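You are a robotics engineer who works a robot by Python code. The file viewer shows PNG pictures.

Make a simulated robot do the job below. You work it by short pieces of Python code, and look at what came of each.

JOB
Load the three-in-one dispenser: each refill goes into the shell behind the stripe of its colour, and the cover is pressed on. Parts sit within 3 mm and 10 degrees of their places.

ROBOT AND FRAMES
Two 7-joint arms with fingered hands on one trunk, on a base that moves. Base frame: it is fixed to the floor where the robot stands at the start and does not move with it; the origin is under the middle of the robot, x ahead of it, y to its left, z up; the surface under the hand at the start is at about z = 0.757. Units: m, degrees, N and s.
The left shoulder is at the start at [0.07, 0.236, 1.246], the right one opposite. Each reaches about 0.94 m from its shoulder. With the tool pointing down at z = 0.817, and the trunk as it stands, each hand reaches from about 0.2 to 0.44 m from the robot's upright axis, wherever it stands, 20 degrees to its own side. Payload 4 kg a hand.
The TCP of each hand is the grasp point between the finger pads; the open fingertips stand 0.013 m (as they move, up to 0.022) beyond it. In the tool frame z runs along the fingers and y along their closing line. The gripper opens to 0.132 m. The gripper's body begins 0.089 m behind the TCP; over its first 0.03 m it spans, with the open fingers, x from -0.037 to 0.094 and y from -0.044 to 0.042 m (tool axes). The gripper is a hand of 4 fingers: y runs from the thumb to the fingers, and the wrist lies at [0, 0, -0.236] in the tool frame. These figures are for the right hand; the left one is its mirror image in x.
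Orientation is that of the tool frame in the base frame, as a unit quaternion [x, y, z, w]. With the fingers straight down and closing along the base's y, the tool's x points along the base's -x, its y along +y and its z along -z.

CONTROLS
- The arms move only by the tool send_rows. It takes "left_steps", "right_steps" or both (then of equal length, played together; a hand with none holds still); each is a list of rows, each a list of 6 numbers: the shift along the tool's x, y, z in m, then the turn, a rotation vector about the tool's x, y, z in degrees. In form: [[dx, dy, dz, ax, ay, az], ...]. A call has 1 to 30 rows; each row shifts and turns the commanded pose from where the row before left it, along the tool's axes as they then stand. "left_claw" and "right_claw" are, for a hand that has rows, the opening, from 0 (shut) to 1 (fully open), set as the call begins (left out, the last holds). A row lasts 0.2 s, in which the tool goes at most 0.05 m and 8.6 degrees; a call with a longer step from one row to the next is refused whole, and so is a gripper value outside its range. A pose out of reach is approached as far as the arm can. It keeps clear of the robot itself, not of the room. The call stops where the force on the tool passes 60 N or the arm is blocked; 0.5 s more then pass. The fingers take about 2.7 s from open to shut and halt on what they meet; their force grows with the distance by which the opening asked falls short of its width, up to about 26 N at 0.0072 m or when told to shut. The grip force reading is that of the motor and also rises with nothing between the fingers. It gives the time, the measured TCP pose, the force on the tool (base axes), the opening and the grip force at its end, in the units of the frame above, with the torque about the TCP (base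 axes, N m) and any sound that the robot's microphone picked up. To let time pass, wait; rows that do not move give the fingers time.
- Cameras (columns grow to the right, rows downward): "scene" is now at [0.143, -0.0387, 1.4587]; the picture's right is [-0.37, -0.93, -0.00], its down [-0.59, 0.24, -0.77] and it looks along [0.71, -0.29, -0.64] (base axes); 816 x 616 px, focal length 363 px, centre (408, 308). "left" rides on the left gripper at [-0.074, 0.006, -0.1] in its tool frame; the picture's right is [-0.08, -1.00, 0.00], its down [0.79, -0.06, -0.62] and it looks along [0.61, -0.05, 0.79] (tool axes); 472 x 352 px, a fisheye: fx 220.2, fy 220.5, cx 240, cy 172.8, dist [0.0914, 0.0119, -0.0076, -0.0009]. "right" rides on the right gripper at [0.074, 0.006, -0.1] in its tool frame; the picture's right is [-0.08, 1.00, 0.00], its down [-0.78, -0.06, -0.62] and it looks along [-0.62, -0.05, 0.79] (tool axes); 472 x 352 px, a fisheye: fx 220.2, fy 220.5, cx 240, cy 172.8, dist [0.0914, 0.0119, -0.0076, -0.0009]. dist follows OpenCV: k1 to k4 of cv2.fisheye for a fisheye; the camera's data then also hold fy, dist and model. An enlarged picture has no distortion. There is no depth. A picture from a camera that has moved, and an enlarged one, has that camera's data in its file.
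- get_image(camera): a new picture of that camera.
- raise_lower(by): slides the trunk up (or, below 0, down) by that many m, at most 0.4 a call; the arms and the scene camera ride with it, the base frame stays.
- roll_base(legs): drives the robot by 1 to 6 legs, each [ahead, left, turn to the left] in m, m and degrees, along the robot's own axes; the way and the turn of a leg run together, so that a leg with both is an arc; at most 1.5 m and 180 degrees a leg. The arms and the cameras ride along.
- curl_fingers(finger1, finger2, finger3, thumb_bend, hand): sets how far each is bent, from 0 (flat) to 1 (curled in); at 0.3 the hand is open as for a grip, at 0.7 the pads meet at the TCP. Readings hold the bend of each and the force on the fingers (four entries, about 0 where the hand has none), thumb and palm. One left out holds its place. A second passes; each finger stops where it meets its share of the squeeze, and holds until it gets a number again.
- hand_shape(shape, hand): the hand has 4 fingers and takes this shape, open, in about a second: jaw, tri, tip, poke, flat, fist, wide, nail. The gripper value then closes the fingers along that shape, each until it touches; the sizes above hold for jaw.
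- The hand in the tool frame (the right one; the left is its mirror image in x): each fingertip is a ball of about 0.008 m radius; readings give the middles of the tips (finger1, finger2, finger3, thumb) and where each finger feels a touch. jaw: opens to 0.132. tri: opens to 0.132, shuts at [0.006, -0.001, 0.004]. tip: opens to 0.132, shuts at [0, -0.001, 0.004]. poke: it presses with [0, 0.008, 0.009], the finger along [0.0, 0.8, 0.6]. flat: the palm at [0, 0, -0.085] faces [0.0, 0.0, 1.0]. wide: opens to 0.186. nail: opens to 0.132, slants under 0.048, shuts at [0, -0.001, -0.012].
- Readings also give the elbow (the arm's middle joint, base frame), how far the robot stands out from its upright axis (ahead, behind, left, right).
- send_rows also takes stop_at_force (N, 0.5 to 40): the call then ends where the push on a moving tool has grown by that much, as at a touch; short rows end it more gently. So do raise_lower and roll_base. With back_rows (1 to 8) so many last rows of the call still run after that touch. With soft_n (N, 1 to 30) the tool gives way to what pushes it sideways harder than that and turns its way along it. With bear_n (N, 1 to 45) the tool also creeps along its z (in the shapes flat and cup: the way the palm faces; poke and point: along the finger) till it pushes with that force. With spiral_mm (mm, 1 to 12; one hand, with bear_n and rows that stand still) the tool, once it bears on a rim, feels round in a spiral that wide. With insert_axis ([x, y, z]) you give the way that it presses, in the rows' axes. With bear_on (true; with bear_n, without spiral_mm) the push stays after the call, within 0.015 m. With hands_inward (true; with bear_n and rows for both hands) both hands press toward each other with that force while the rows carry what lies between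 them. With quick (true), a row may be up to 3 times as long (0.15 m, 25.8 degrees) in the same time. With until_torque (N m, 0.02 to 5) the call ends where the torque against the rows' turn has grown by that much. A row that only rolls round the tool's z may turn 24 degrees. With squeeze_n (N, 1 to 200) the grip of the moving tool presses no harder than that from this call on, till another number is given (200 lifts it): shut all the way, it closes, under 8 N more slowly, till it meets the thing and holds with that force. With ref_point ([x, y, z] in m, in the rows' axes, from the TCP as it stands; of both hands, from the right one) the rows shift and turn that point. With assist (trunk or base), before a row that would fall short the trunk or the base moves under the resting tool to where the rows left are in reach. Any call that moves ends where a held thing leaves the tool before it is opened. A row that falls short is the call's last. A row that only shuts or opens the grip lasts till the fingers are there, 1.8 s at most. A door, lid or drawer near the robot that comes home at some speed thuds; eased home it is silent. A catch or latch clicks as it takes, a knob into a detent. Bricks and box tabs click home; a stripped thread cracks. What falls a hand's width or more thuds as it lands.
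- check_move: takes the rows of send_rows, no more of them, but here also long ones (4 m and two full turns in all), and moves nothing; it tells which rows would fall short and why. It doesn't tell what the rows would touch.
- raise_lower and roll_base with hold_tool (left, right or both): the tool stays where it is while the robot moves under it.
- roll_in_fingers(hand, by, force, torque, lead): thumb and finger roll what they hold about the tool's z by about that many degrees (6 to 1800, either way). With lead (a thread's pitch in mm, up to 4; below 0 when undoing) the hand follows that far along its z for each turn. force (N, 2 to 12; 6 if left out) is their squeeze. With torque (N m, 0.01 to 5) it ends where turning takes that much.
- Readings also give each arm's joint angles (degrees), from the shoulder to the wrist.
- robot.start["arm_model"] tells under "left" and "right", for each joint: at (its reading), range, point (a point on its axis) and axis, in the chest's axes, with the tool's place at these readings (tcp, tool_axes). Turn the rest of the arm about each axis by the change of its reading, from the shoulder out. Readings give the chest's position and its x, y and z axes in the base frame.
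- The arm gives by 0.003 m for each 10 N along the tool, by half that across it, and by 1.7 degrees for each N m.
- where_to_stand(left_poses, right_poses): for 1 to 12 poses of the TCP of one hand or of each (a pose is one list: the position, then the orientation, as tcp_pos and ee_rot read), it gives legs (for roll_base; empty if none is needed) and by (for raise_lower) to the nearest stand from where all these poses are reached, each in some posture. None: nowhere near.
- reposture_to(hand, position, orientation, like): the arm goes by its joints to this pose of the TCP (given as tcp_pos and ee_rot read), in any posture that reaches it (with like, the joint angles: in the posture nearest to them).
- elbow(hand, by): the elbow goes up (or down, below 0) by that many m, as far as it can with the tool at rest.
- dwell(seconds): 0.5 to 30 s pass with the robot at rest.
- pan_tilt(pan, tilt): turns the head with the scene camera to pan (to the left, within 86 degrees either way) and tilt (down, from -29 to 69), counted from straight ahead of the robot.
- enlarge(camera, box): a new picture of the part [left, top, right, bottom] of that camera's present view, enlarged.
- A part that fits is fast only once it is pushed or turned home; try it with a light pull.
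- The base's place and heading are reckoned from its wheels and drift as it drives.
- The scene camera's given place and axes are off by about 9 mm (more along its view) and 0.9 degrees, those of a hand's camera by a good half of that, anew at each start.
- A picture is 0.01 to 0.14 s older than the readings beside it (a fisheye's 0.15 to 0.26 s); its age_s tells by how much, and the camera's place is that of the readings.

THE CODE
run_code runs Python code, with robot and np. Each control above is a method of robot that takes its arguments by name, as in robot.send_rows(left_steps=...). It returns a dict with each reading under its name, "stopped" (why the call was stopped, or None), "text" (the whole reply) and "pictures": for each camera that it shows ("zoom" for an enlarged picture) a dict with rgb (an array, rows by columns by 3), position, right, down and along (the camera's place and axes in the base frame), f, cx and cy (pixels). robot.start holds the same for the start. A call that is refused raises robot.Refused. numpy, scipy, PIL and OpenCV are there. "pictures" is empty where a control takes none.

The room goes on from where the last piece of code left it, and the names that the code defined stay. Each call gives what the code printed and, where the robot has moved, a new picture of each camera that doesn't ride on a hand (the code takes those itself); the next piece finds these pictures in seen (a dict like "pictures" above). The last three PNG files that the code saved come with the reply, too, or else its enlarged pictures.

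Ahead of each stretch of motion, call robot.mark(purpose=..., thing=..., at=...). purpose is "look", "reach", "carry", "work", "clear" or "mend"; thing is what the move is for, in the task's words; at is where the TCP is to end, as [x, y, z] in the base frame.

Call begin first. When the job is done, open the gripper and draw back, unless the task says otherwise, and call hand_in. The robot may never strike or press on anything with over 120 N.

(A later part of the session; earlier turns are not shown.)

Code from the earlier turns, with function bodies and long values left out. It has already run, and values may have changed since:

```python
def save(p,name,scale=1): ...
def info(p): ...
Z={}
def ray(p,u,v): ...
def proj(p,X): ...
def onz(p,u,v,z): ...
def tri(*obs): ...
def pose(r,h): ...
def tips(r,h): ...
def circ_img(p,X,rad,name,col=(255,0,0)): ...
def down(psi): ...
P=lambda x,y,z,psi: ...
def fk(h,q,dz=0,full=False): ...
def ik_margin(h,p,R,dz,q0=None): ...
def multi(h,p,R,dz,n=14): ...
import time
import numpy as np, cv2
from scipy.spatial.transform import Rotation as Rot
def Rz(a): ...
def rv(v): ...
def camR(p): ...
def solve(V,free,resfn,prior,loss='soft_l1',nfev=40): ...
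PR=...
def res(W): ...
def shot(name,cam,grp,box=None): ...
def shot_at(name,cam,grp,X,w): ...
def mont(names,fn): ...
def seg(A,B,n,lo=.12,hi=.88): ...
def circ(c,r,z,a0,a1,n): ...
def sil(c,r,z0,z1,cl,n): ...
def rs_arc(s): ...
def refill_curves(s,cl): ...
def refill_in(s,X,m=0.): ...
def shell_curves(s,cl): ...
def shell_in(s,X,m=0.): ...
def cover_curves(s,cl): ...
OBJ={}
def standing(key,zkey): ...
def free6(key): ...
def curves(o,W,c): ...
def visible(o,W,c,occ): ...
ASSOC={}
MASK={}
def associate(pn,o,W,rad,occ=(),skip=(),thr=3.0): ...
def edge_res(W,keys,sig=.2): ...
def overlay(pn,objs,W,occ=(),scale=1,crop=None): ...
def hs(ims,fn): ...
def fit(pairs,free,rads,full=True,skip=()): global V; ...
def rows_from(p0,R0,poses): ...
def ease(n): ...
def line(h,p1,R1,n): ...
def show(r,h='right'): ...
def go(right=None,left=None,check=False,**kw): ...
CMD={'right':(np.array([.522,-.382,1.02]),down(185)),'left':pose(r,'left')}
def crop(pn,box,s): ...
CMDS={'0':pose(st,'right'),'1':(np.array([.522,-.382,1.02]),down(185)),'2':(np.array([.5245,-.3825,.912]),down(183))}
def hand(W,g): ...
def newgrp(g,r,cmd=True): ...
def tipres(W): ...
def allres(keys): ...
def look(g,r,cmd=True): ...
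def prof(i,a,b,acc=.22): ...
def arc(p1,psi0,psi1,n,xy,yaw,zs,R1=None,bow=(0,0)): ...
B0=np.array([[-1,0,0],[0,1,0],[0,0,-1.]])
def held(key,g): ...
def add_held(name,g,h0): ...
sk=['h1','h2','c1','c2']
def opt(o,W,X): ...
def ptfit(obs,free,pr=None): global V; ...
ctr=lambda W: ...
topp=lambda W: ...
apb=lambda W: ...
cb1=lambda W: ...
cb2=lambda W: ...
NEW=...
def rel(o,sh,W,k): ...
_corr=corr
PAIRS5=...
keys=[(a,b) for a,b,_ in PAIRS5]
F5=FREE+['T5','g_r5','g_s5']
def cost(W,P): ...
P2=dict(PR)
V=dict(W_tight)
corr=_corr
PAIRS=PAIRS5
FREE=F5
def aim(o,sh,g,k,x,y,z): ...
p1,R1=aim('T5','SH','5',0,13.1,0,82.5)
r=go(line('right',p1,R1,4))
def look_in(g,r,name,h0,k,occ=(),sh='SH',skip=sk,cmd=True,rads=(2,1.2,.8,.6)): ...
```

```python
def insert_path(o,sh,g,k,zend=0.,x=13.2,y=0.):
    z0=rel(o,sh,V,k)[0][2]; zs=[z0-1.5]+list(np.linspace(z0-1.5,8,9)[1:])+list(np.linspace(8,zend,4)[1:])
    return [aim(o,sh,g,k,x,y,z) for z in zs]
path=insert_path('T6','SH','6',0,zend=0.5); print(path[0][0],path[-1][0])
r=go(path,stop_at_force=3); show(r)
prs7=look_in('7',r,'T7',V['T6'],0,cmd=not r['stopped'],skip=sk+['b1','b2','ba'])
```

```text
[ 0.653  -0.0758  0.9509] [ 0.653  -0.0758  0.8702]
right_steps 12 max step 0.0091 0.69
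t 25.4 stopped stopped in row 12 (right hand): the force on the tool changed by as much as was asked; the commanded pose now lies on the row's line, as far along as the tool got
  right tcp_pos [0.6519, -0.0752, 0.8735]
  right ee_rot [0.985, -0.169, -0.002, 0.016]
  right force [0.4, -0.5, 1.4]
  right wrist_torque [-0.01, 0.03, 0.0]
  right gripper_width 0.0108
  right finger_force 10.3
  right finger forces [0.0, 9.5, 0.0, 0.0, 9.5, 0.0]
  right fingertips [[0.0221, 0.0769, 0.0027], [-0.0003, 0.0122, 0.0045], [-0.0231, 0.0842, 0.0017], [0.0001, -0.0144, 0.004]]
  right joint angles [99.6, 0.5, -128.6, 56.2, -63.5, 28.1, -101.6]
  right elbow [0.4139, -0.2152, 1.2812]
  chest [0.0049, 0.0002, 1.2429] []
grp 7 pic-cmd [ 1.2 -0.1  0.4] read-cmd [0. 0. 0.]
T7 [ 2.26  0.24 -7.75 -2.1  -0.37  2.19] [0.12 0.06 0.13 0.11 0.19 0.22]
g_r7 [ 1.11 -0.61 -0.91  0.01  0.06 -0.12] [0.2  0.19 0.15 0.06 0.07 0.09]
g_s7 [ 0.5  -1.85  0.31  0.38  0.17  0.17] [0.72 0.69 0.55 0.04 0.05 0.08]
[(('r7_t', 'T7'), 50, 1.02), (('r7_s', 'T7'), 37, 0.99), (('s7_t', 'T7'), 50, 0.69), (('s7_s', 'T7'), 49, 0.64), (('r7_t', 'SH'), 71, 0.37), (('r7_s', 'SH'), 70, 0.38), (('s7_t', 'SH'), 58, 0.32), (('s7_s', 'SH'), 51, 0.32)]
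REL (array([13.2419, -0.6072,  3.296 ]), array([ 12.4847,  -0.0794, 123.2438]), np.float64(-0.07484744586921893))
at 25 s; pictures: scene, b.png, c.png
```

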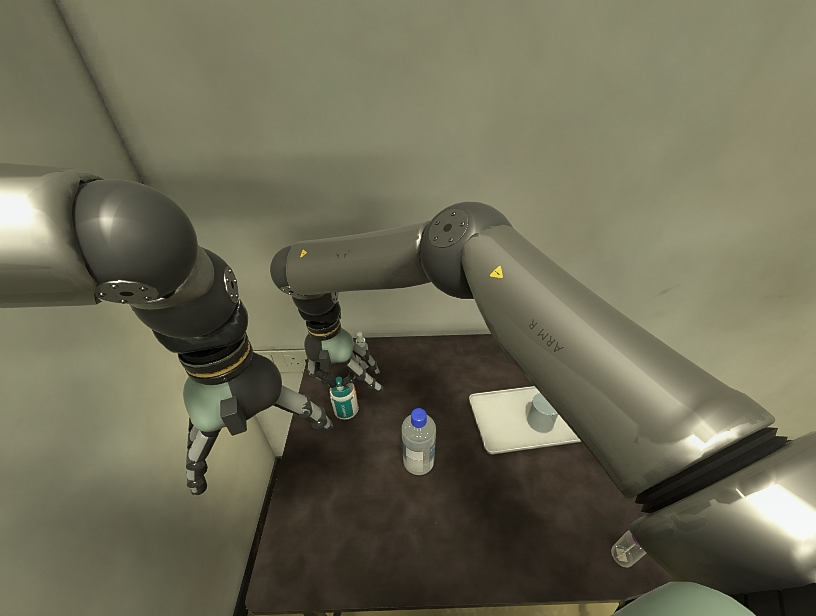

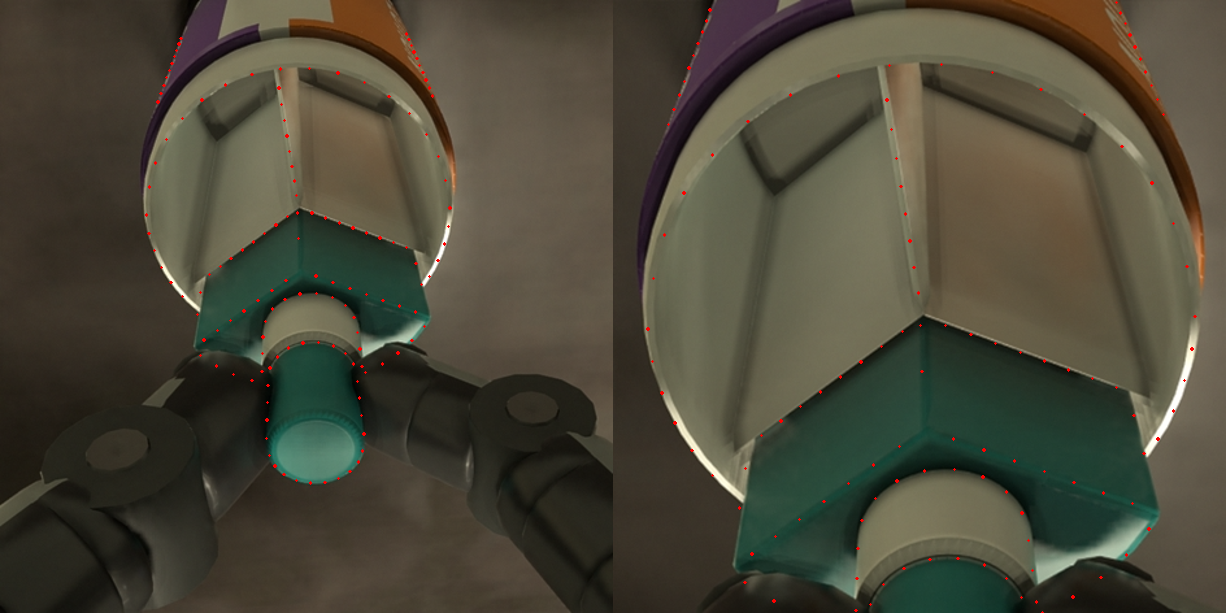

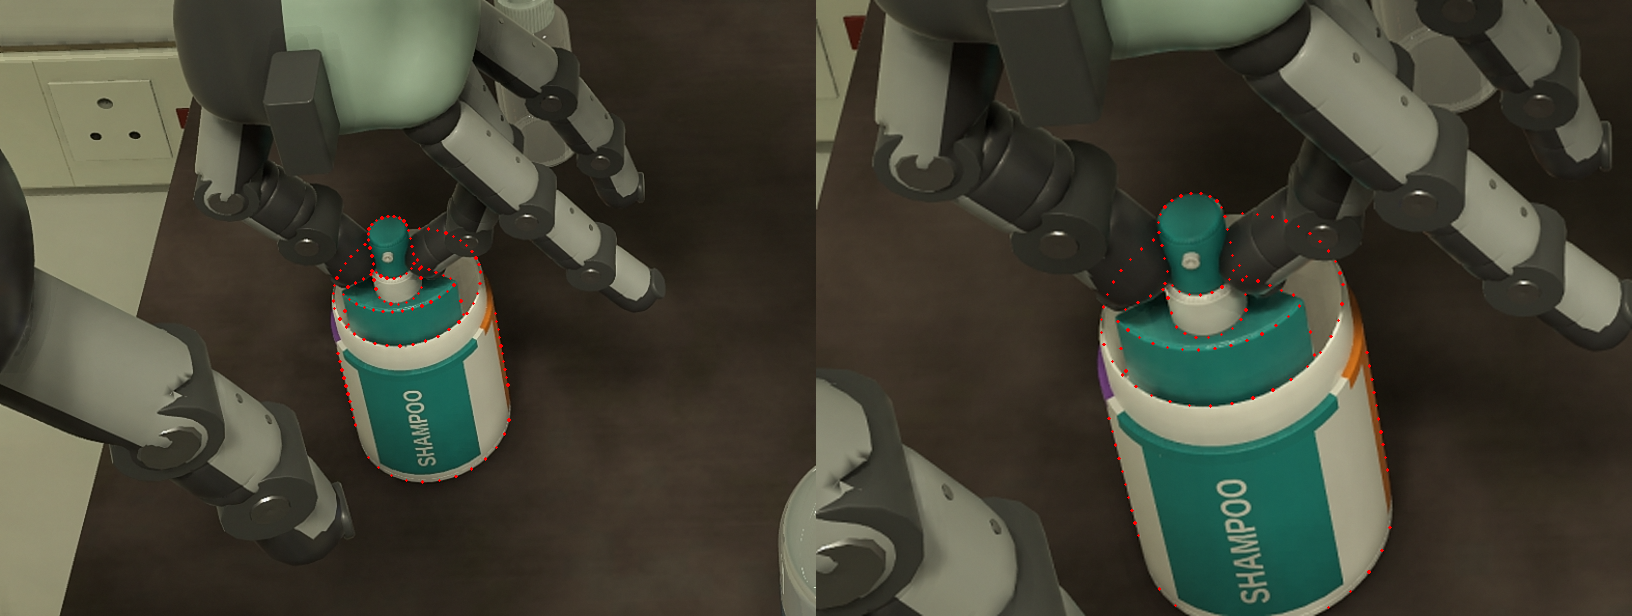

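```python
CMD['right']=(np.r_[path[-1][0][:2],r['right_tcp_pos'][2]],path[-1][1])
OBST={'water':(.483,-.183,.034,.926),'spray':(.772,-.158,.016,.87),'violet':(.59,-.575,.018,.855),'pink':(.345,-.675,.018,.87),'P':(.4935,-.5586,.021,.882),'O':(.426,-.5667,.021,.882),'cover':(.460,-.4715,.029,.827),'shell':(.668,-.080,.029,.881)}
HP=np.array([[0,.025,.005],[0,-.028,.004],[.023,.102,-.012],[-.023,.102,-.012],[.023,.08,.002],[-.023,.08,.002],[0,.05,-.02],[0,-.055,-.02],[.09,0,-.085]])
def clearance(path,extra=(),skip=()):
    out={}
    for k,(x,y,rad,zt) in OBST.items():
        if k in skip: continue
        ds=[]
        for p,R in path:
            X=p+R.apply(np.vstack([HP]+list(extra))); dr=np.hypot(X[:,0]-x,X[:,1]-y)-rad; dz=X[:,2]-zt
            ds.append((np.hypot(np.maximum(dr,0),np.maximum(dz,0))+np.minimum(np.maximum(dr,dz),0)).min()-.01)
        out[k]=(round(float(min(ds)),3),int(np.argmin(ds))+1)
    return out
z0=CMD['right'][0][2]; psi0=float(np.degrees(np.arctan2(*CMD['right'][1].apply([1,0,0])[[1,0]])))%360
path=arc([.4265,-.5665,.912],psi0,262.5,24,(3,23),(4,23),[(0,8,.965-z0),(14,24,.912-.965)],bow=(.02,-.01))
print(psi0,clearance(path)); c=go(path,check=True); print(c['text'])
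if 'every row is in reach' in c['text']:
    robot.mark(purpose="clear",thing="teal refill",at=[float(x) for x in CMD['right'][0]])
    r=go([CMD['right']],right_claw=0.19); show(r)
    if r['right_gripper_width']>.02:
        robot.mark(purpose="reach",thing="orange refill",at=[.4265,-.5665,.877])
        r=go(path); show(r)
        look('8',r)
        shot_at('r8_t','right','8',[.426,-.567,.86],150); shot_at('s8_t','scene','8',[.426,-.567,.87],110); shot_at('s8_s','scene','8',[.668,-.08,.825],80)
        hs([overlay('r8_t',['O'],V,scale=1.3),overlay('s8_t',['O'],V)],'a.png'); hs([overlay('s8_s',['SH'],V)],'b.png')
```

```text
340.3148378559058 {'water': (0.057, 9), 'spray': (0.093, 1), 'violet': (0.109, 24), 'pink': (0.078, 24), 'P': (0.023, 24), 'O': (0.015, 24), 'cover': (0.097, 24), 'shell': (-0.009, 1)}
right_steps 24 max step 0.0391 5.0
every row is in reach
right fingertips at the last pose, as now bent (base frame): [[0.347, -0.579, 0.909], [0.415, -0.565, 0.907], [0.346, -0.533, 0.91], [0.44, -0.568, 0.909]]
right_steps 1 max step 0.0 0.0
t 27.1 stopped None
  right tcp_pos [0.6519, -0.0753, 0.8733]
  right ee_rot [0.985, -0.169, -0.002, 0.015]
  right force [-1.0, -0.5, 0.0]
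  right wrist_torque [0.0, -0.01, 0.0]
  right gripper_width 0.0252
  right finger_force 0.0
  right finger forces [0.0, 0.0, 0.1, 0.0, 0.1, 0.1]
  right fingertips [[0.0231, 0.0996, -0.0091], [0.0001, 0.0203, 0.0051], [-0.0232, 0.1003, -0.0095], [0.0007, -0.0225, 0.0049]]
  right joint angles [99.6, 0.5, -128.6, 56.2, -63.5, 28.0, -101.6]
  right elbow [0.4139, -0.2152, 1.2812]
  chest [0.005, 0.0002, 1.2429] ['left_mean force: [0.05, 0.03, -0.09]', 'right_mean force: [-0.02, -0.05, 0.45]']
right_steps 24 max step 0.0391 5.0
t 32.8 stopped None
  right tcp_pos [0.4234, -0.5675, 0.9131]
  right ee_rot [-0.66, 0.751, 0.001, 0.0]
  right force [0.7, 0.0, -0.1]
  right wrist_torque [0.04, -0.03, 0.01]
  right gripper_width 0.0253
  right finger_force 0.1
  right finger forces [0.1, 0.1, 0.0, 0.0, 0.0, 0.0]
  right fingertips [[0.0237, 0.1024, -0.0114], [0.0001, 0.0203, 0.0051], [-0.0232, 0.1003, -0.0095], [0.0007, -0.0225, 0.0049]]
  right joint angles [122.2, 81.9, -129.7, 93.5, -81.9, 3.8, -72.5]
  right elbow [0.1418, -0.578, 1.2665]
  chest [0.0039, -0.0028, 1.2457] []
grp 8 pic-cmd [-0.1  0.4  1.7] read-cmd [-3.1 -1.   1.1]
at 33 s; pictures: scene, a.png, b.png
```

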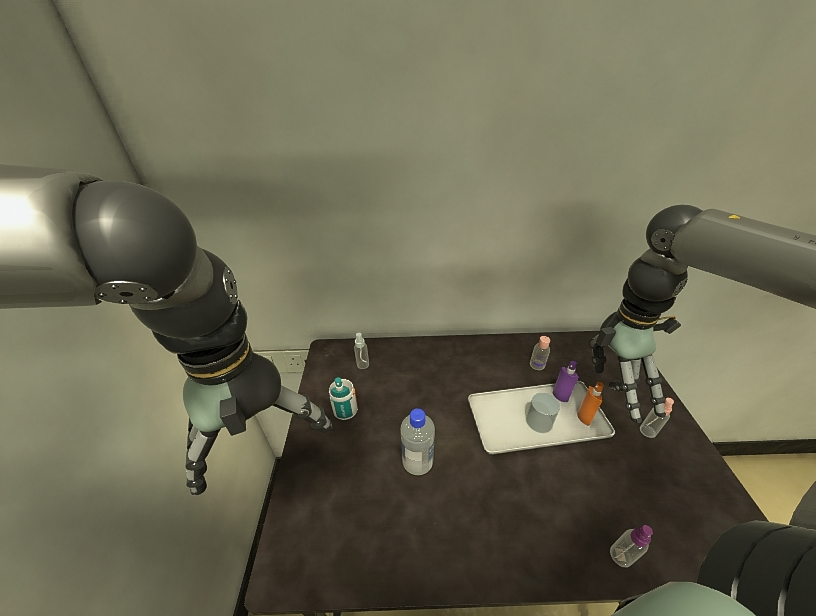

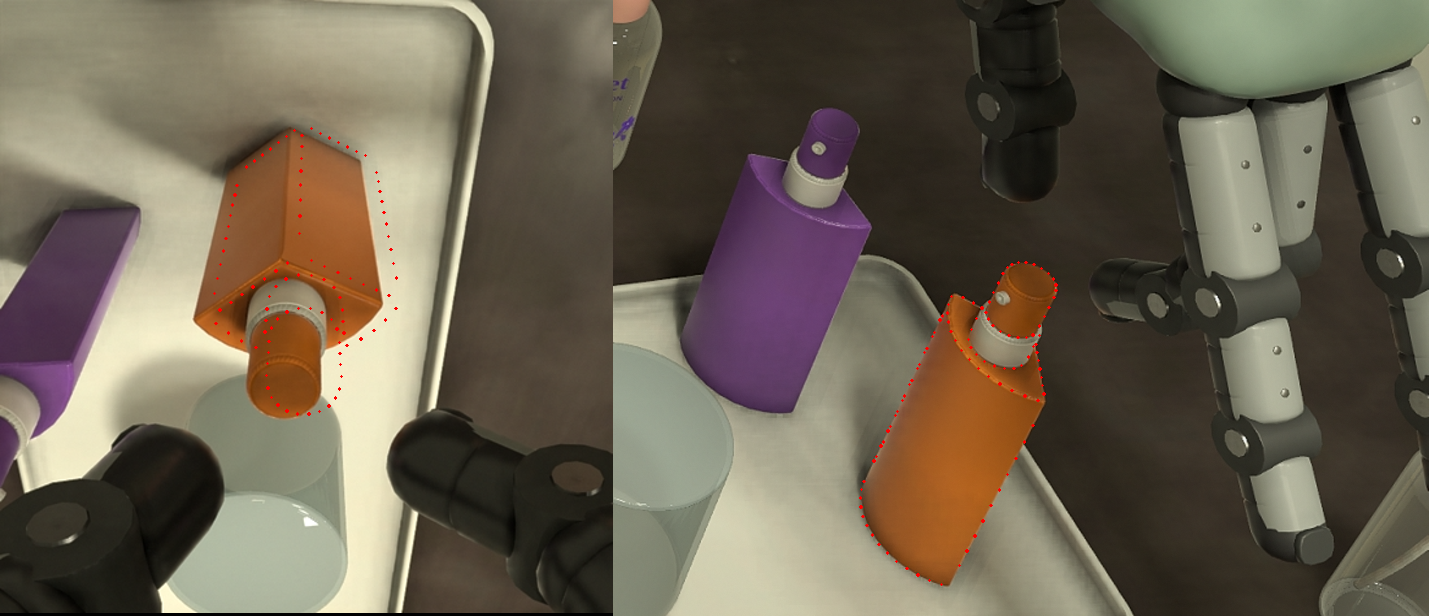

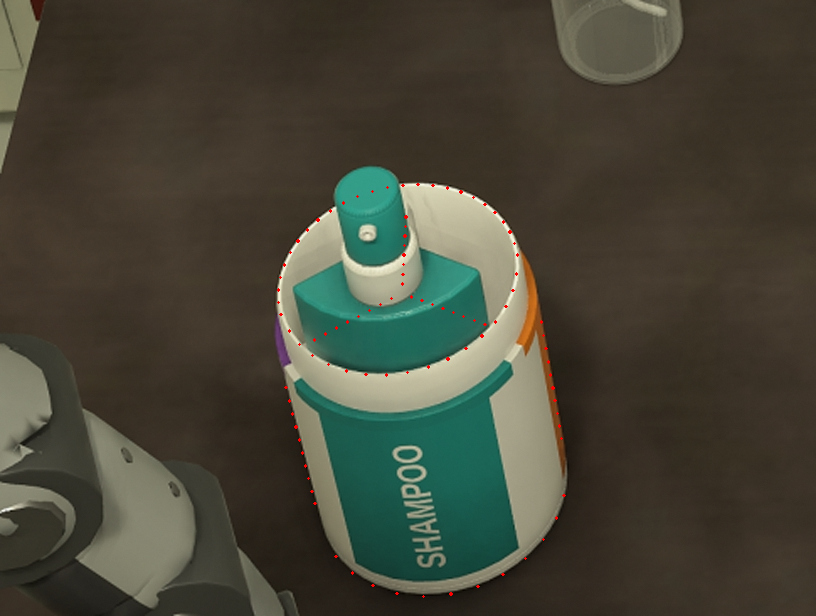

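```python
def in_tool(o,g):
    t,R=OBJ[o][1](V); p,Rh=hand(V,g); Rr=B0.T@Rh.T@R
    return Rh.T@(t+R[:,2]*V['rs'][8]-p),np.degrees(np.arctan2(Rr[1,0],Rr[0,0]))
print('teal before closing',in_tool('T','3'))
add_held('T4','4',[0.5,-.3,-5.5,-1.4,0,1.5]); V['g_r4']=V['g_r3'].copy(); V['g_s4']=V['g_s3'].copy(); MASK['s4_t']=MASK['s3_t']
fit([('r4_t','T4',()),('s4_t','T4',())],['T4'],[2,1,.6],False,skip=sk)
PR['g_r8']=(PR['g_r8'][0],np.array([3,3,1.5,.2,.2,.3])); V['g_r8'][0]-=3
fit([('r8_t','O',())],['g_r8'],[3,1.5,.8,.6],False)
print('orange',in_tool('O','8'))
fit([('s8_t','O',()),('s8_t','Pu',())],['g_s8'],[1.5,.8],False)
hs([overlay('r8_t',['O','Pu'],V,scale=1.3),overlay('s8_t',['O','Pu'],V)],'a.png')
p,R=hand(V,'8'); print(proj(corr(Z['s8_t'],V),p/1000+np.array(r['right_fingertips'])@R.T))
hs([crop('s8_t',(360,110,470,220),5),crop('s8_t',(465,235,575,345),5)],'b.png')
```

```text
teal before closing (array([ 1.6947, -0.1205, -4.6078]), np.float64(1.2114617686566895))
T4 [ 1.19  0.3  -6.08 -1.46  0.23  1.87] [0.1  0.06 0.12 0.05 0.06 0.15]
[(('r4_t', 'T4'), 90, 1.08), (('s4_t', 'T4'), 91, 1.05)]
g_r8 [-4.75 -0.51 -1.2   0.03 -0.1   0.04] [0.3  0.36 0.28 0.08 0.06 0.2 ]
[(('r8_t', 'O'), 105, 0.63)]
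orange (array([-0.3216, -4.4058, 30.7883]), np.float64(-0.3960565583524915))
g_s8 [-0.31 -0.33  1.18  0.23  0.18  0.27] [0.52 0.58 0.42 0.03 0.03 0.04]
[(('s8_t', 'O'), 107, 0.62), (('s8_t', 'Pu'), 97, 0.56)]
[[855.258  485.9118]
 [512.2436 290.3743]
 [683.1209 530.77  ]
 [407.5711 171.3864]]
at 33 s; pictures: a.png, b.png
```

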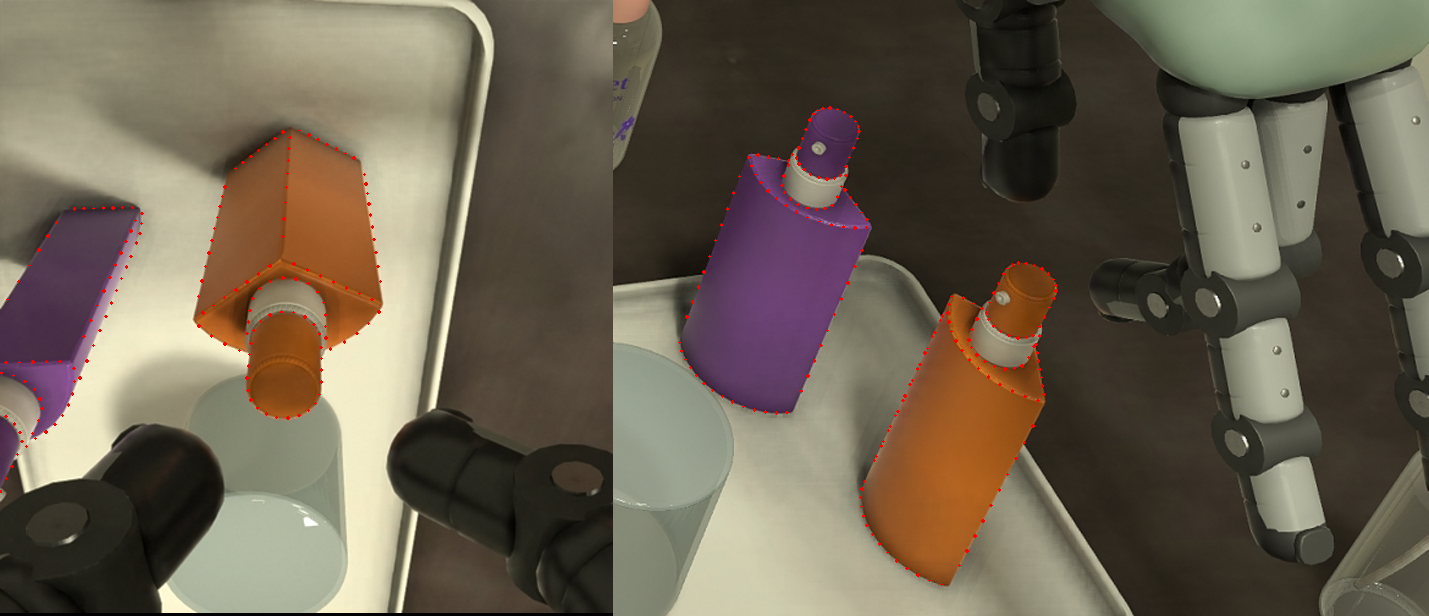

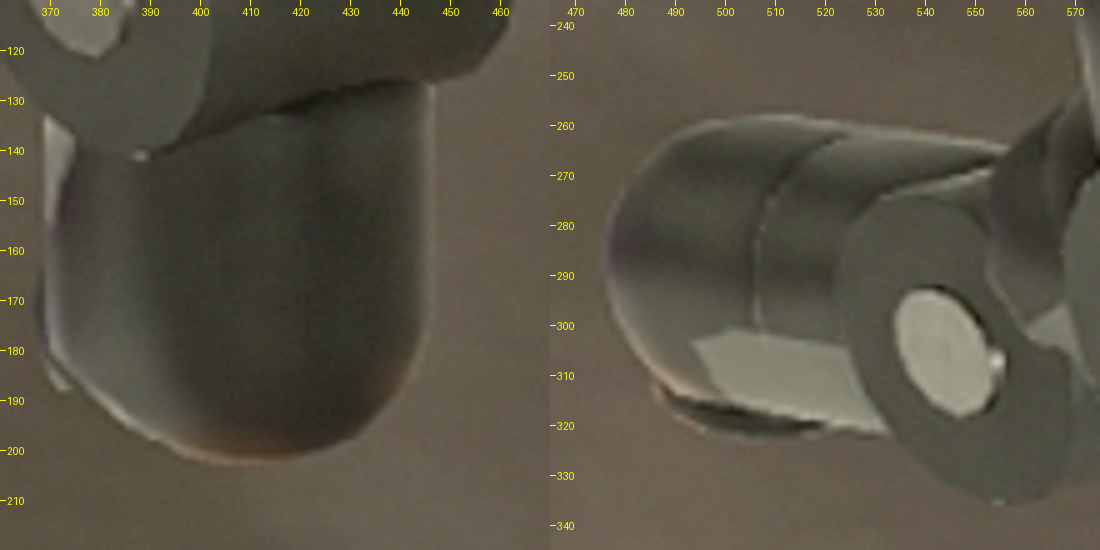

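```python
GOAL=np.array([0.8,0.0,-5.3])
def descend_and_pinch(o,gprev,g,psi):
    top,yaw=in_tool(o,gprev); pc,Rc=CMDS[gprev]; d=(top-GOAL)/1000; tgt=pc+Rc.apply(d)
    lat=Rc.apply([d[0],d[1],0]); path=[]
    for s,w in zip(ease(5),[.5,.9,1,1,1]): path.append((pc+lat*w+(tgt-pc-lat)*s,down(psi)))
    r=go(path); show(r); look(g,r); V['g_s'+g]=V['g_s'+gprev].copy()
    off=V['g_r'+gprev]-PR['g_r'+gprev][0]; V['g_r'+g]=PR['g_r'+g][0]+off; PR['g_r'+g]=(V['g_r'+g].copy(),np.array([1.5,1.5,1.5,.12,.12,.2]))
    X=opt(o,V,[0,0,88]); shot_at('r%s_t'%g,'right',g,X,150); shot_at('s%s_t'%g,'scene',g,X,110)
    fit([('r%s_t'%g,o,())],['g_r'+g],[2,1,.6],False)
    top,yaw=in_tool(o,g); print('in tool',top,yaw)
    hs([overlay('r%s_t'%g,[o],V,scale=1.3),overlay('s%s_t'%g,[o],V)],'a.png')
    if np.all(np.abs(top-GOAL)<[1.5,1.5,2.5]) and not r['stopped']:
        r=go([CMD['right']],right_claw=0.0,squeeze_n=7.5); show(r)
        shot('tmp','right',g,[165,70,315,220]); save(Z['tmp'],'b.png')
    return r
r=descend_and_pinch('O','8','9',262.1)
```

```text
right_steps 5 max step 0.0091 0.4
t 34.1 stopped None
  right tcp_pos [0.4326, -0.5657, 0.8766]
  right ee_rot [-0.659, 0.752, 0.001, 0.0]
  right force [-0.3, 0.2, 0.0]
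  right wrist_torque [0.03, -0.01, -0.01]
  right gripper_width 0.0253
  right finger_force 0.1
  right finger forces [0.0, 0.1, 0.0, 0.1, 0.0, 0.0]
  right fingertips [[0.0237, 0.1024, -0.0114], [0.0001, 0.0203, 0.0051], [-0.0232, 0.1003, -0.0095], [0.0007, -0.0225, 0.0049]]
  right joint angles [116.2, 79.7, -131.0, 91.4, -74.7, 4.2, -71.7]
  right elbow [0.1566, -0.5754, 1.2644]
  chest [0.004, -0.0028, 1.2457] []
grp 9 pic-cmd [ 1.4 -0.2  1.1] read-cmd [1.6 0.3 0.7]
g_r9 [-4.21  0.17  0.69  0.37 -0.19  0.5 ] [0.25 0.31 0.25 0.08 0.05 0.16]
[(('r9_t', 'O'), 93, 0.97)]
in tool [ 1.6139  1.4905 -3.5241] -0.3461349150260877
right_steps 1 max step 0.0 0.0
t 35.6 stopped None
  right tcp_pos [0.4327, -0.5657, 0.877]
  right ee_rot [-0.658, 0.753, 0.002, -0.001]
  right force [-0.1, 0.1, 0.8]
  right wrist_torque [0.0, 0.02, -0.01]
  right gripper_width 0.0105
  right finger_force 7.8
  right finger forces [0.1, 6.4, 0.1, 0.0, 6.3, 0.0]
  right fingertips [[0.0227, 0.0954, -0.0053], [-0.0004, 0.0123, 0.0052], [-0.0232, 0.0924, -0.0036], [0.0, -0.0142, 0.0033]]
  right joint angles [116.3, 79.8, -131.0, 91.5, -74.8, 4.1, -71.7]
  right elbow [0.1573, -0.573, 1.265]
  chest [0.004, -0.0028, 1.2457] ['left_mean force: [-0.25, 0.07, 0.08]', 'right_mean force: [-0.35, 0.09, 0.29]']
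at 36 s; pictures: scene, a.png, b.png
```

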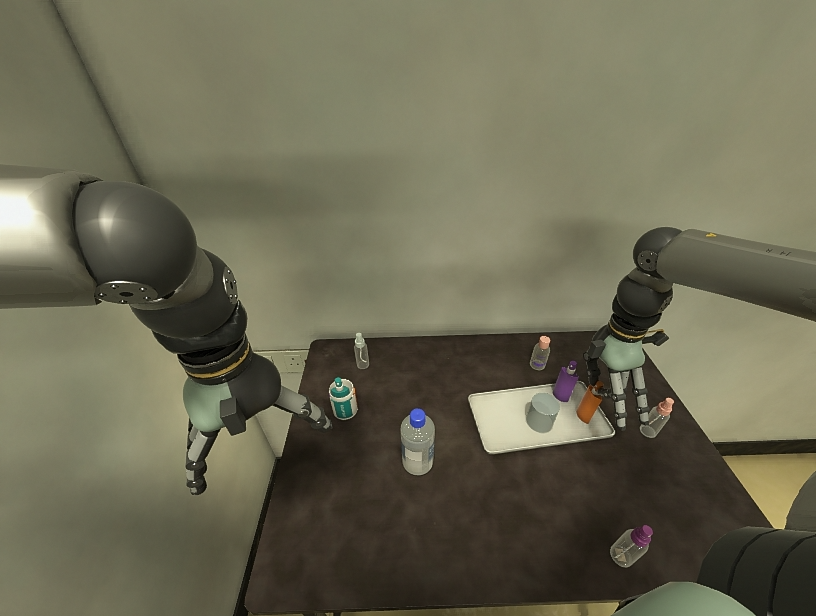

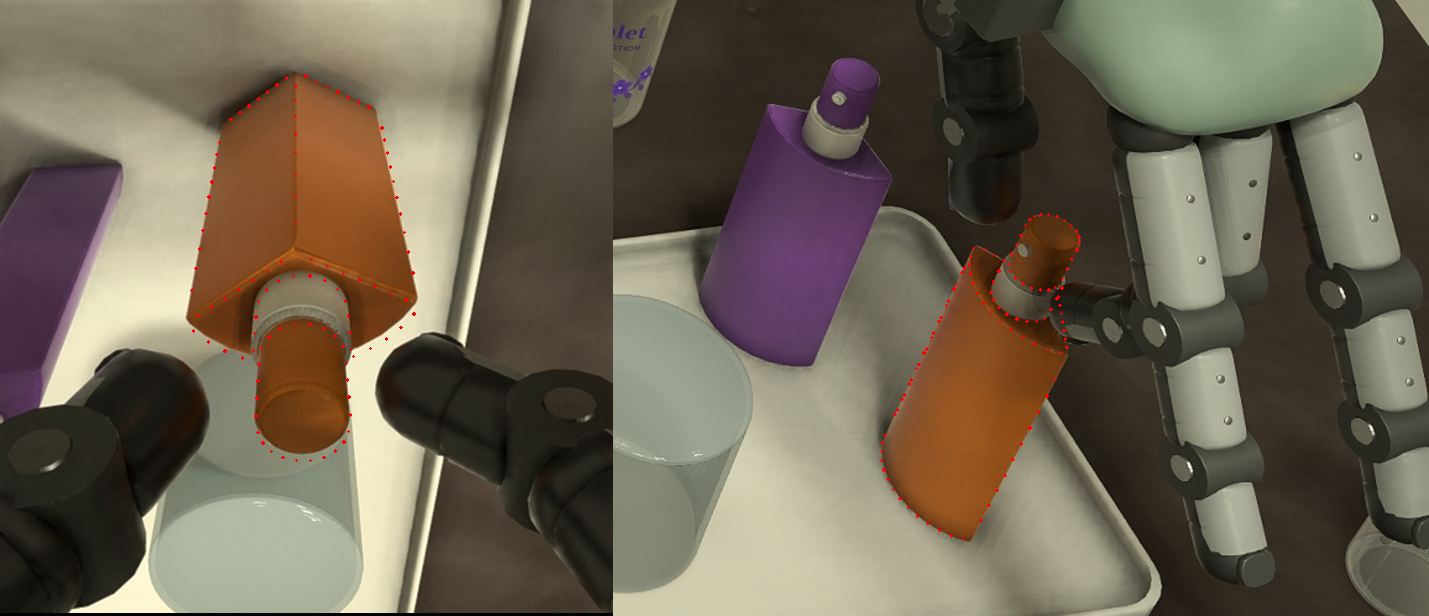

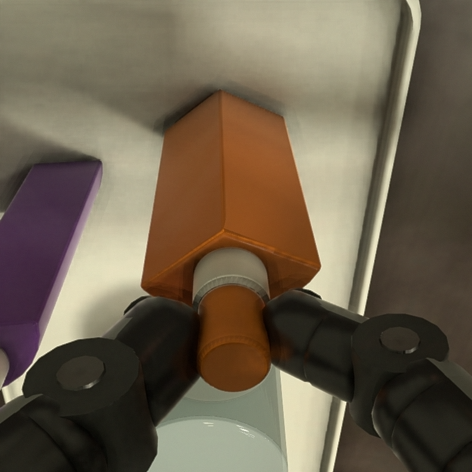

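```python
def look_held(g,gprev,r,name,h0):
    look(g,r); V['g_s'+g]=V['g_s'+gprev].copy(); V['g_r'+g]=PR['g_r'+g][0]+(V['g_r'+gprev]-hand_prior[gprev])
    add_held(name,g,h0); X=opt(name,V,[0,0,88]); shot_at('r%s_t'%g,'right',g,X,150); shot_at('s%s_t'%g,'scene',g,X,110)
    fit([('r%s_t'%g,name,())],[name],[4,3,2,1,.6],False,skip=sk)
    hs([overlay('r%s_t'%g,[name],V,scale=1.3),overlay('s%s_t'%g,[name],V)],'a.png')
hand_prior={'9':PR['g_r9'][0]-(V['g_r8']-PR['g_r8'][0])}
look_held('10','9',r,'O10',[1.2,.3,-5.5,-3,0,1])
```

```text
grp 10 pic-cmd [ 1.4 -0.2  1.4] read-cmd [1.7 0.3 1.1]
O10 [ 1.5   0.41 -5.61 -1.61  0.72  0.12] [0.21 0.07 0.26 0.06 0.09 0.27]
[(('r10_t', 'O10'), 91, 0.69)]
at 36 s; pictures: a.png
```

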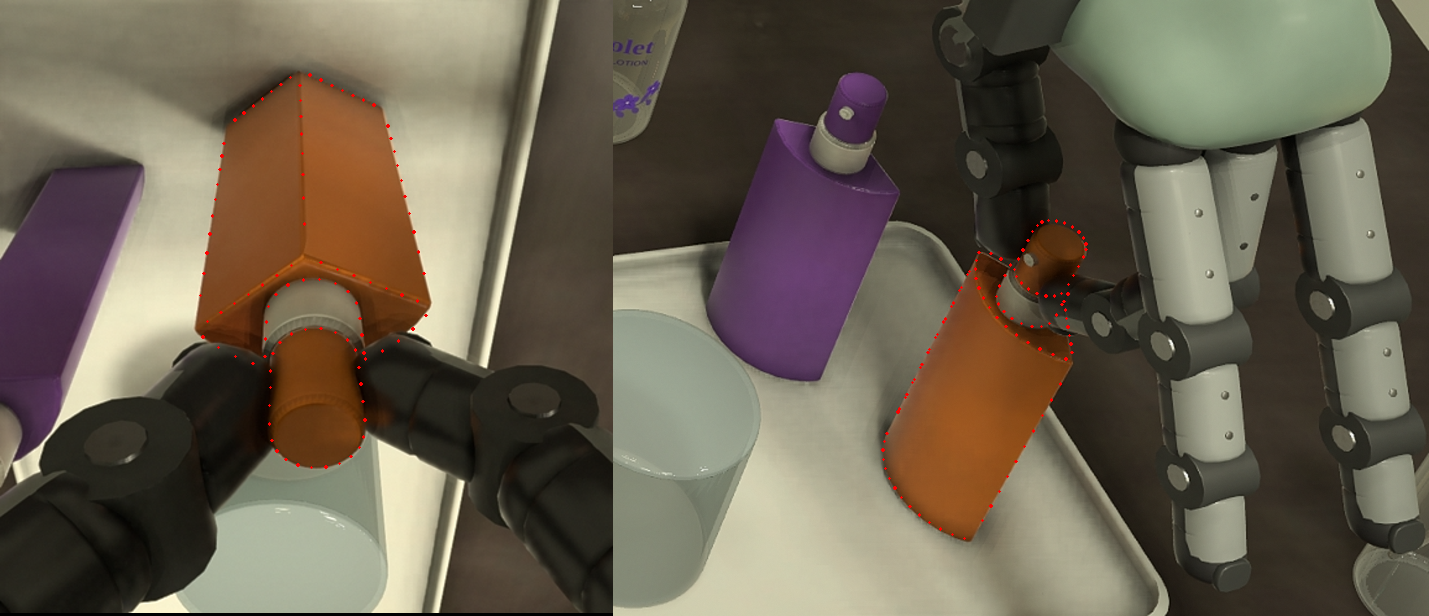

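```python
def aim_far(name,k,x,y,z,gref):
    h=V[name]; Rr=B0@rv([h[3],h[4],0])@Rz(h[5]); ts,Rs=OBJ['SH'][1](V); Rc=Rs@Rz(k)
    Rh=Rc@Rr.T; top=ts+Rc@np.array([x,y,z+V['rs'][8]]); p=top-Rh@h[:3]
    off=hand(V,gref)[0]-CMDS[gref][0]*1000
    return (p-off)/1000,Rot.from_matrix(Rh)
def heading(R): v=R.apply([1,0,0]); return float(np.degrees(np.arctan2(v[1],v[0])))%360
HELD=np.array([[x,y,z] for x,y in[(.006,0),(0,.012),(0,-.012),(-.003,0)] for z in(.107,.07,.03)])
p1,R1=aim_far('O10',120,13.3,0,133,'6'); print(p1,heading(R1))
z0=CMD['right'][0][2]
path=arc(p1,262.1,heading(R1),29,(5,28),(5,29),[(0,9,.965-z0),(8,22,p1[2]-.965)],R1=R1,bow=(-.012,.006))
print(clearance(path,[HELD],skip=['O'])); c=go(path,check=True); print(c['text'])
```

```text
[ 0.6699 -0.0945  1.0037] 102.51787492238667
{'water': (0.061, 17), 'spray': (0.087, 29), 'violet': (0.087, 1), 'pink': (0.07, 1), 'P': (0.006, 1), 'cover': (0.024, 10), 'shell': (0.005, 29)}
right_steps 29 max step 0.0331 8.11
every row is in reach
right fingertips at the last pose, as now bent (base frame): [[0.757, -0.051, 1.012], [0.681, -0.092, 0.999], [0.764, -0.096, 1.01], [0.656, -0.097, 1.0]]
at 36 s; pictures: scene
```

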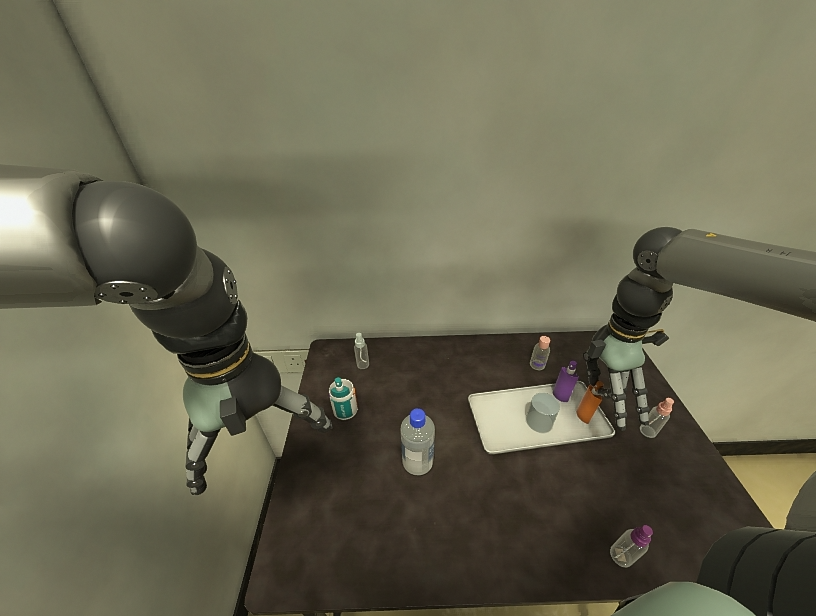

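```python
robot.mark(purpose="carry",thing="orange refill",at=[float(p1[0]),float(p1[1]),.874])
r=go(path,squeeze_n=10); show(r)
V['TI']=np.array([13.2,0,0.]); 
def inshell(key,k):
    def f(W):
        ts,Rs=OBJ['SH'][1](W); Rc=Rs@Rz(k); h=W[key]; return ts+Rc@np.array([h[0],h[1],3.3]),Rc@Rz(h[2])
    return f
OBJ['TI']=('refill',inshell('TI',0))
prs11=look_in('11',r,'O11',V['O10'],120,occ=('TI',),rads=(3,2,1.2,.8,.6))
```

```text
right_steps 29 max step 0.0331 8.11
t 36.9 stopped stopped in row 4 (right hand): the held thing left the tool; the commanded pose is now the measured one
  right tcp_pos [0.4299, -0.5655, 0.8917]
  right ee_rot [-0.659, 0.752, 0.002, 0.0]
  right force [1.2, 0.3, 0.3]
  right wrist_torque [0.01, -0.03, 0.0]
  right gripper_width 0.0001
  right finger_force 3.8
  right finger forces [0.0, 0.1, 0.0, 0.0, 0.0, 0.1]
  right fingertips [[0.0228, 0.1024, -0.0121], [-0.0004, 0.0068, 0.0037], [-0.0227, 0.1009, -0.0115], [-0.0001, -0.0095, 0.0027]]
  right joint angles [117.7, 80.6, -129.1, 92.1, -78.0, 3.9, -71.9]
  right elbow [0.1511, -0.5735, 1.2654]
  chest [0.0042, -0.003, 1.2457] []
grp 11 pic-cmd [ 0.9 -0.6  0.3] read-cmd [0. 0. 0.]
O11 [ 1.5   0.41 -5.61 -1.61  0.72  0.12] [1. 1. 1. 1. 1. 2.]
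g_r11 [-3.46 -0.77  0.29 -0.27 -0.29  0.3 ] [0.94 0.69 0.82 0.08 0.07 0.09]
g_s11 [-0.07 -0.43  0.32  0.28  0.14  0.15] [0.73 0.75 0.65 0.05 0.05 0.08]
[(('r11_t', 'SH'), 73, 1.05), (('r11_s', 'SH'), 74, 0.87), (('s11_s', 'SH'), 64, 0.29)]
REL (array([ 426.2436, -339.464 ,   20.199 ]), array([ 423.6343, -342.4029,  140.086 ]), np.float64(160.14664854674862))
at 37 s; pictures: scene, b.png, c.png
```

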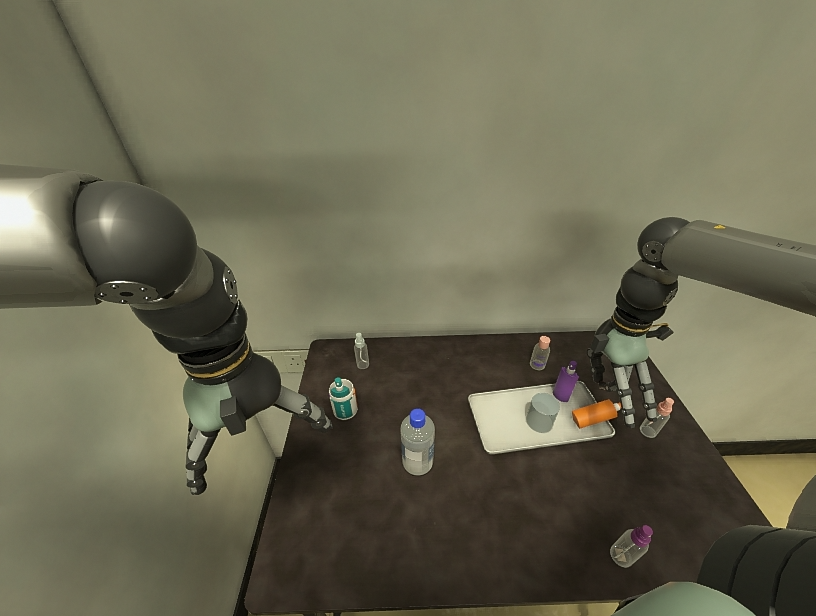

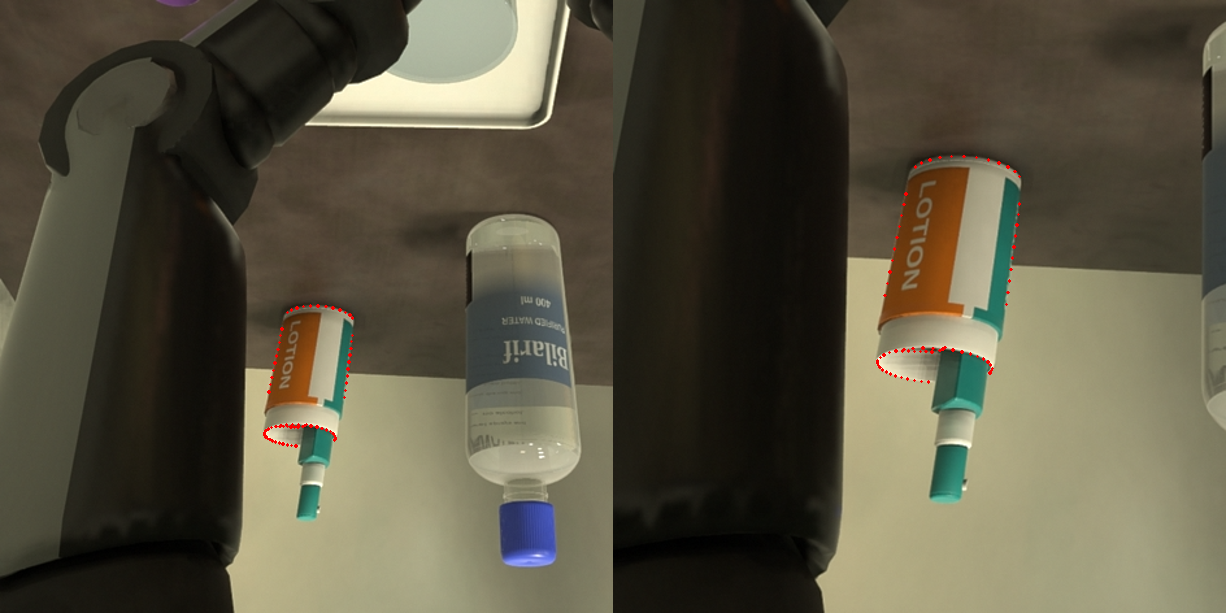

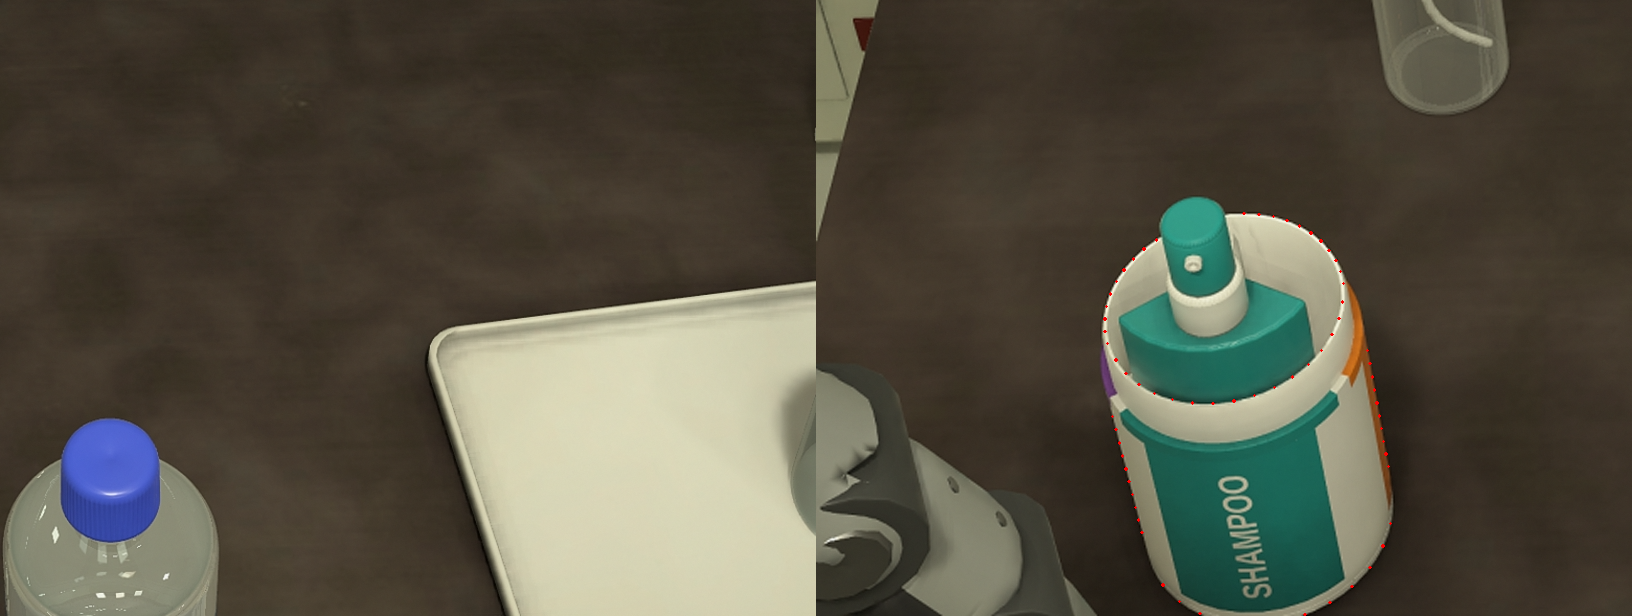

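```python
shot('s11_o','scene','11',[545,365,665,455]); shot('r11_o','right','11',[150,0,330,150])
save(Z['R11'],'a.png',2); save(Z['s11_o'],'b.png'); save(Z['r11_o'],'c.png',1.5)
print(r['text'])
```

```text
time_s: 36.9
left_tcp_pos: [0.4304, 0.0463, 1.064]
left_ee_rot: [-0.001, 1.0, 0.001, -0.001]
left_force: [0.0, 0.0, 1.2]
left_wrist_torque: [-0.02, 0.0, -0.04]
left_gripper_width: 0.1318
left_finger_force: 0.0
left_shape: jaw
left_bend: [0.3, 0.3, 0.3, 0.3]
left_finger forces: [0.1, 0.1, 0.0, 0.1, 0.1, 0.0]
left_fingertips: [[-0.0226, 0.0747, 0.0049], [0.0002, 0.0738, 0.0052], [0.0233, 0.0738, 0.0046], [0.0006, -0.0755, 0.0038]]
left_joint angles: [132.4, 17.7, -114.3, 117.1, -62.4, 31.1, -81.6]
left_elbow: [0.3319, 0.3142, 1.4633]
right_tcp_pos: [0.4299, -0.5655, 0.8917]
right_ee_rot: [-0.659, 0.752, 0.002, 0.0]
right_force: [1.2, 0.3, 0.3]
right_wrist_torque: [0.01, -0.03, 0.0]
right_gripper_width: 0.0001
right_finger_force: 3.8
right_shape: tip
right_bend: [0.02, 0.7, 0.02, 0.7]
right_finger forces: [0.0, 0.1, 0.0, 0.0, 0.0, 0.1]
right_fingertips: [[0.0228, 0.1024, -0.0121], [-0.0004, 0.0068, 0.0037], [-0.0227, 0.1009, -0.0115], [-0.0001, -0.0095, 0.0027]]
right_joint angles: [117.7, 80.6, -129.1, 92.1, -78.0, 3.9, -71.9]
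right_elbow: [0.1511, -0.5735, 1.2654]
right joints allow a turn about the tool's z of: [240.0, -100.0]
trunk travel left (down, up): [-0.725, 0.215]
robot x, y, heading: [0.001, -0.0001, -0.3]
stands out: [0.531, 0.288, 0.381, 0.666]
chest position: [0.0042, -0.003, 1.2457]
chest axes: [[1.0, 0.0, -0.0032], [0.0, 1.0, 0.002], [0.0032, -0.002, 1.0]]
head pan, tilt: [-21.9, 39.6]
stopped in row 4 (right hand): the held thing left the tool; the commanded pose is now the measured one
at 37 s; pictures: a.png, b.png, c.png
```

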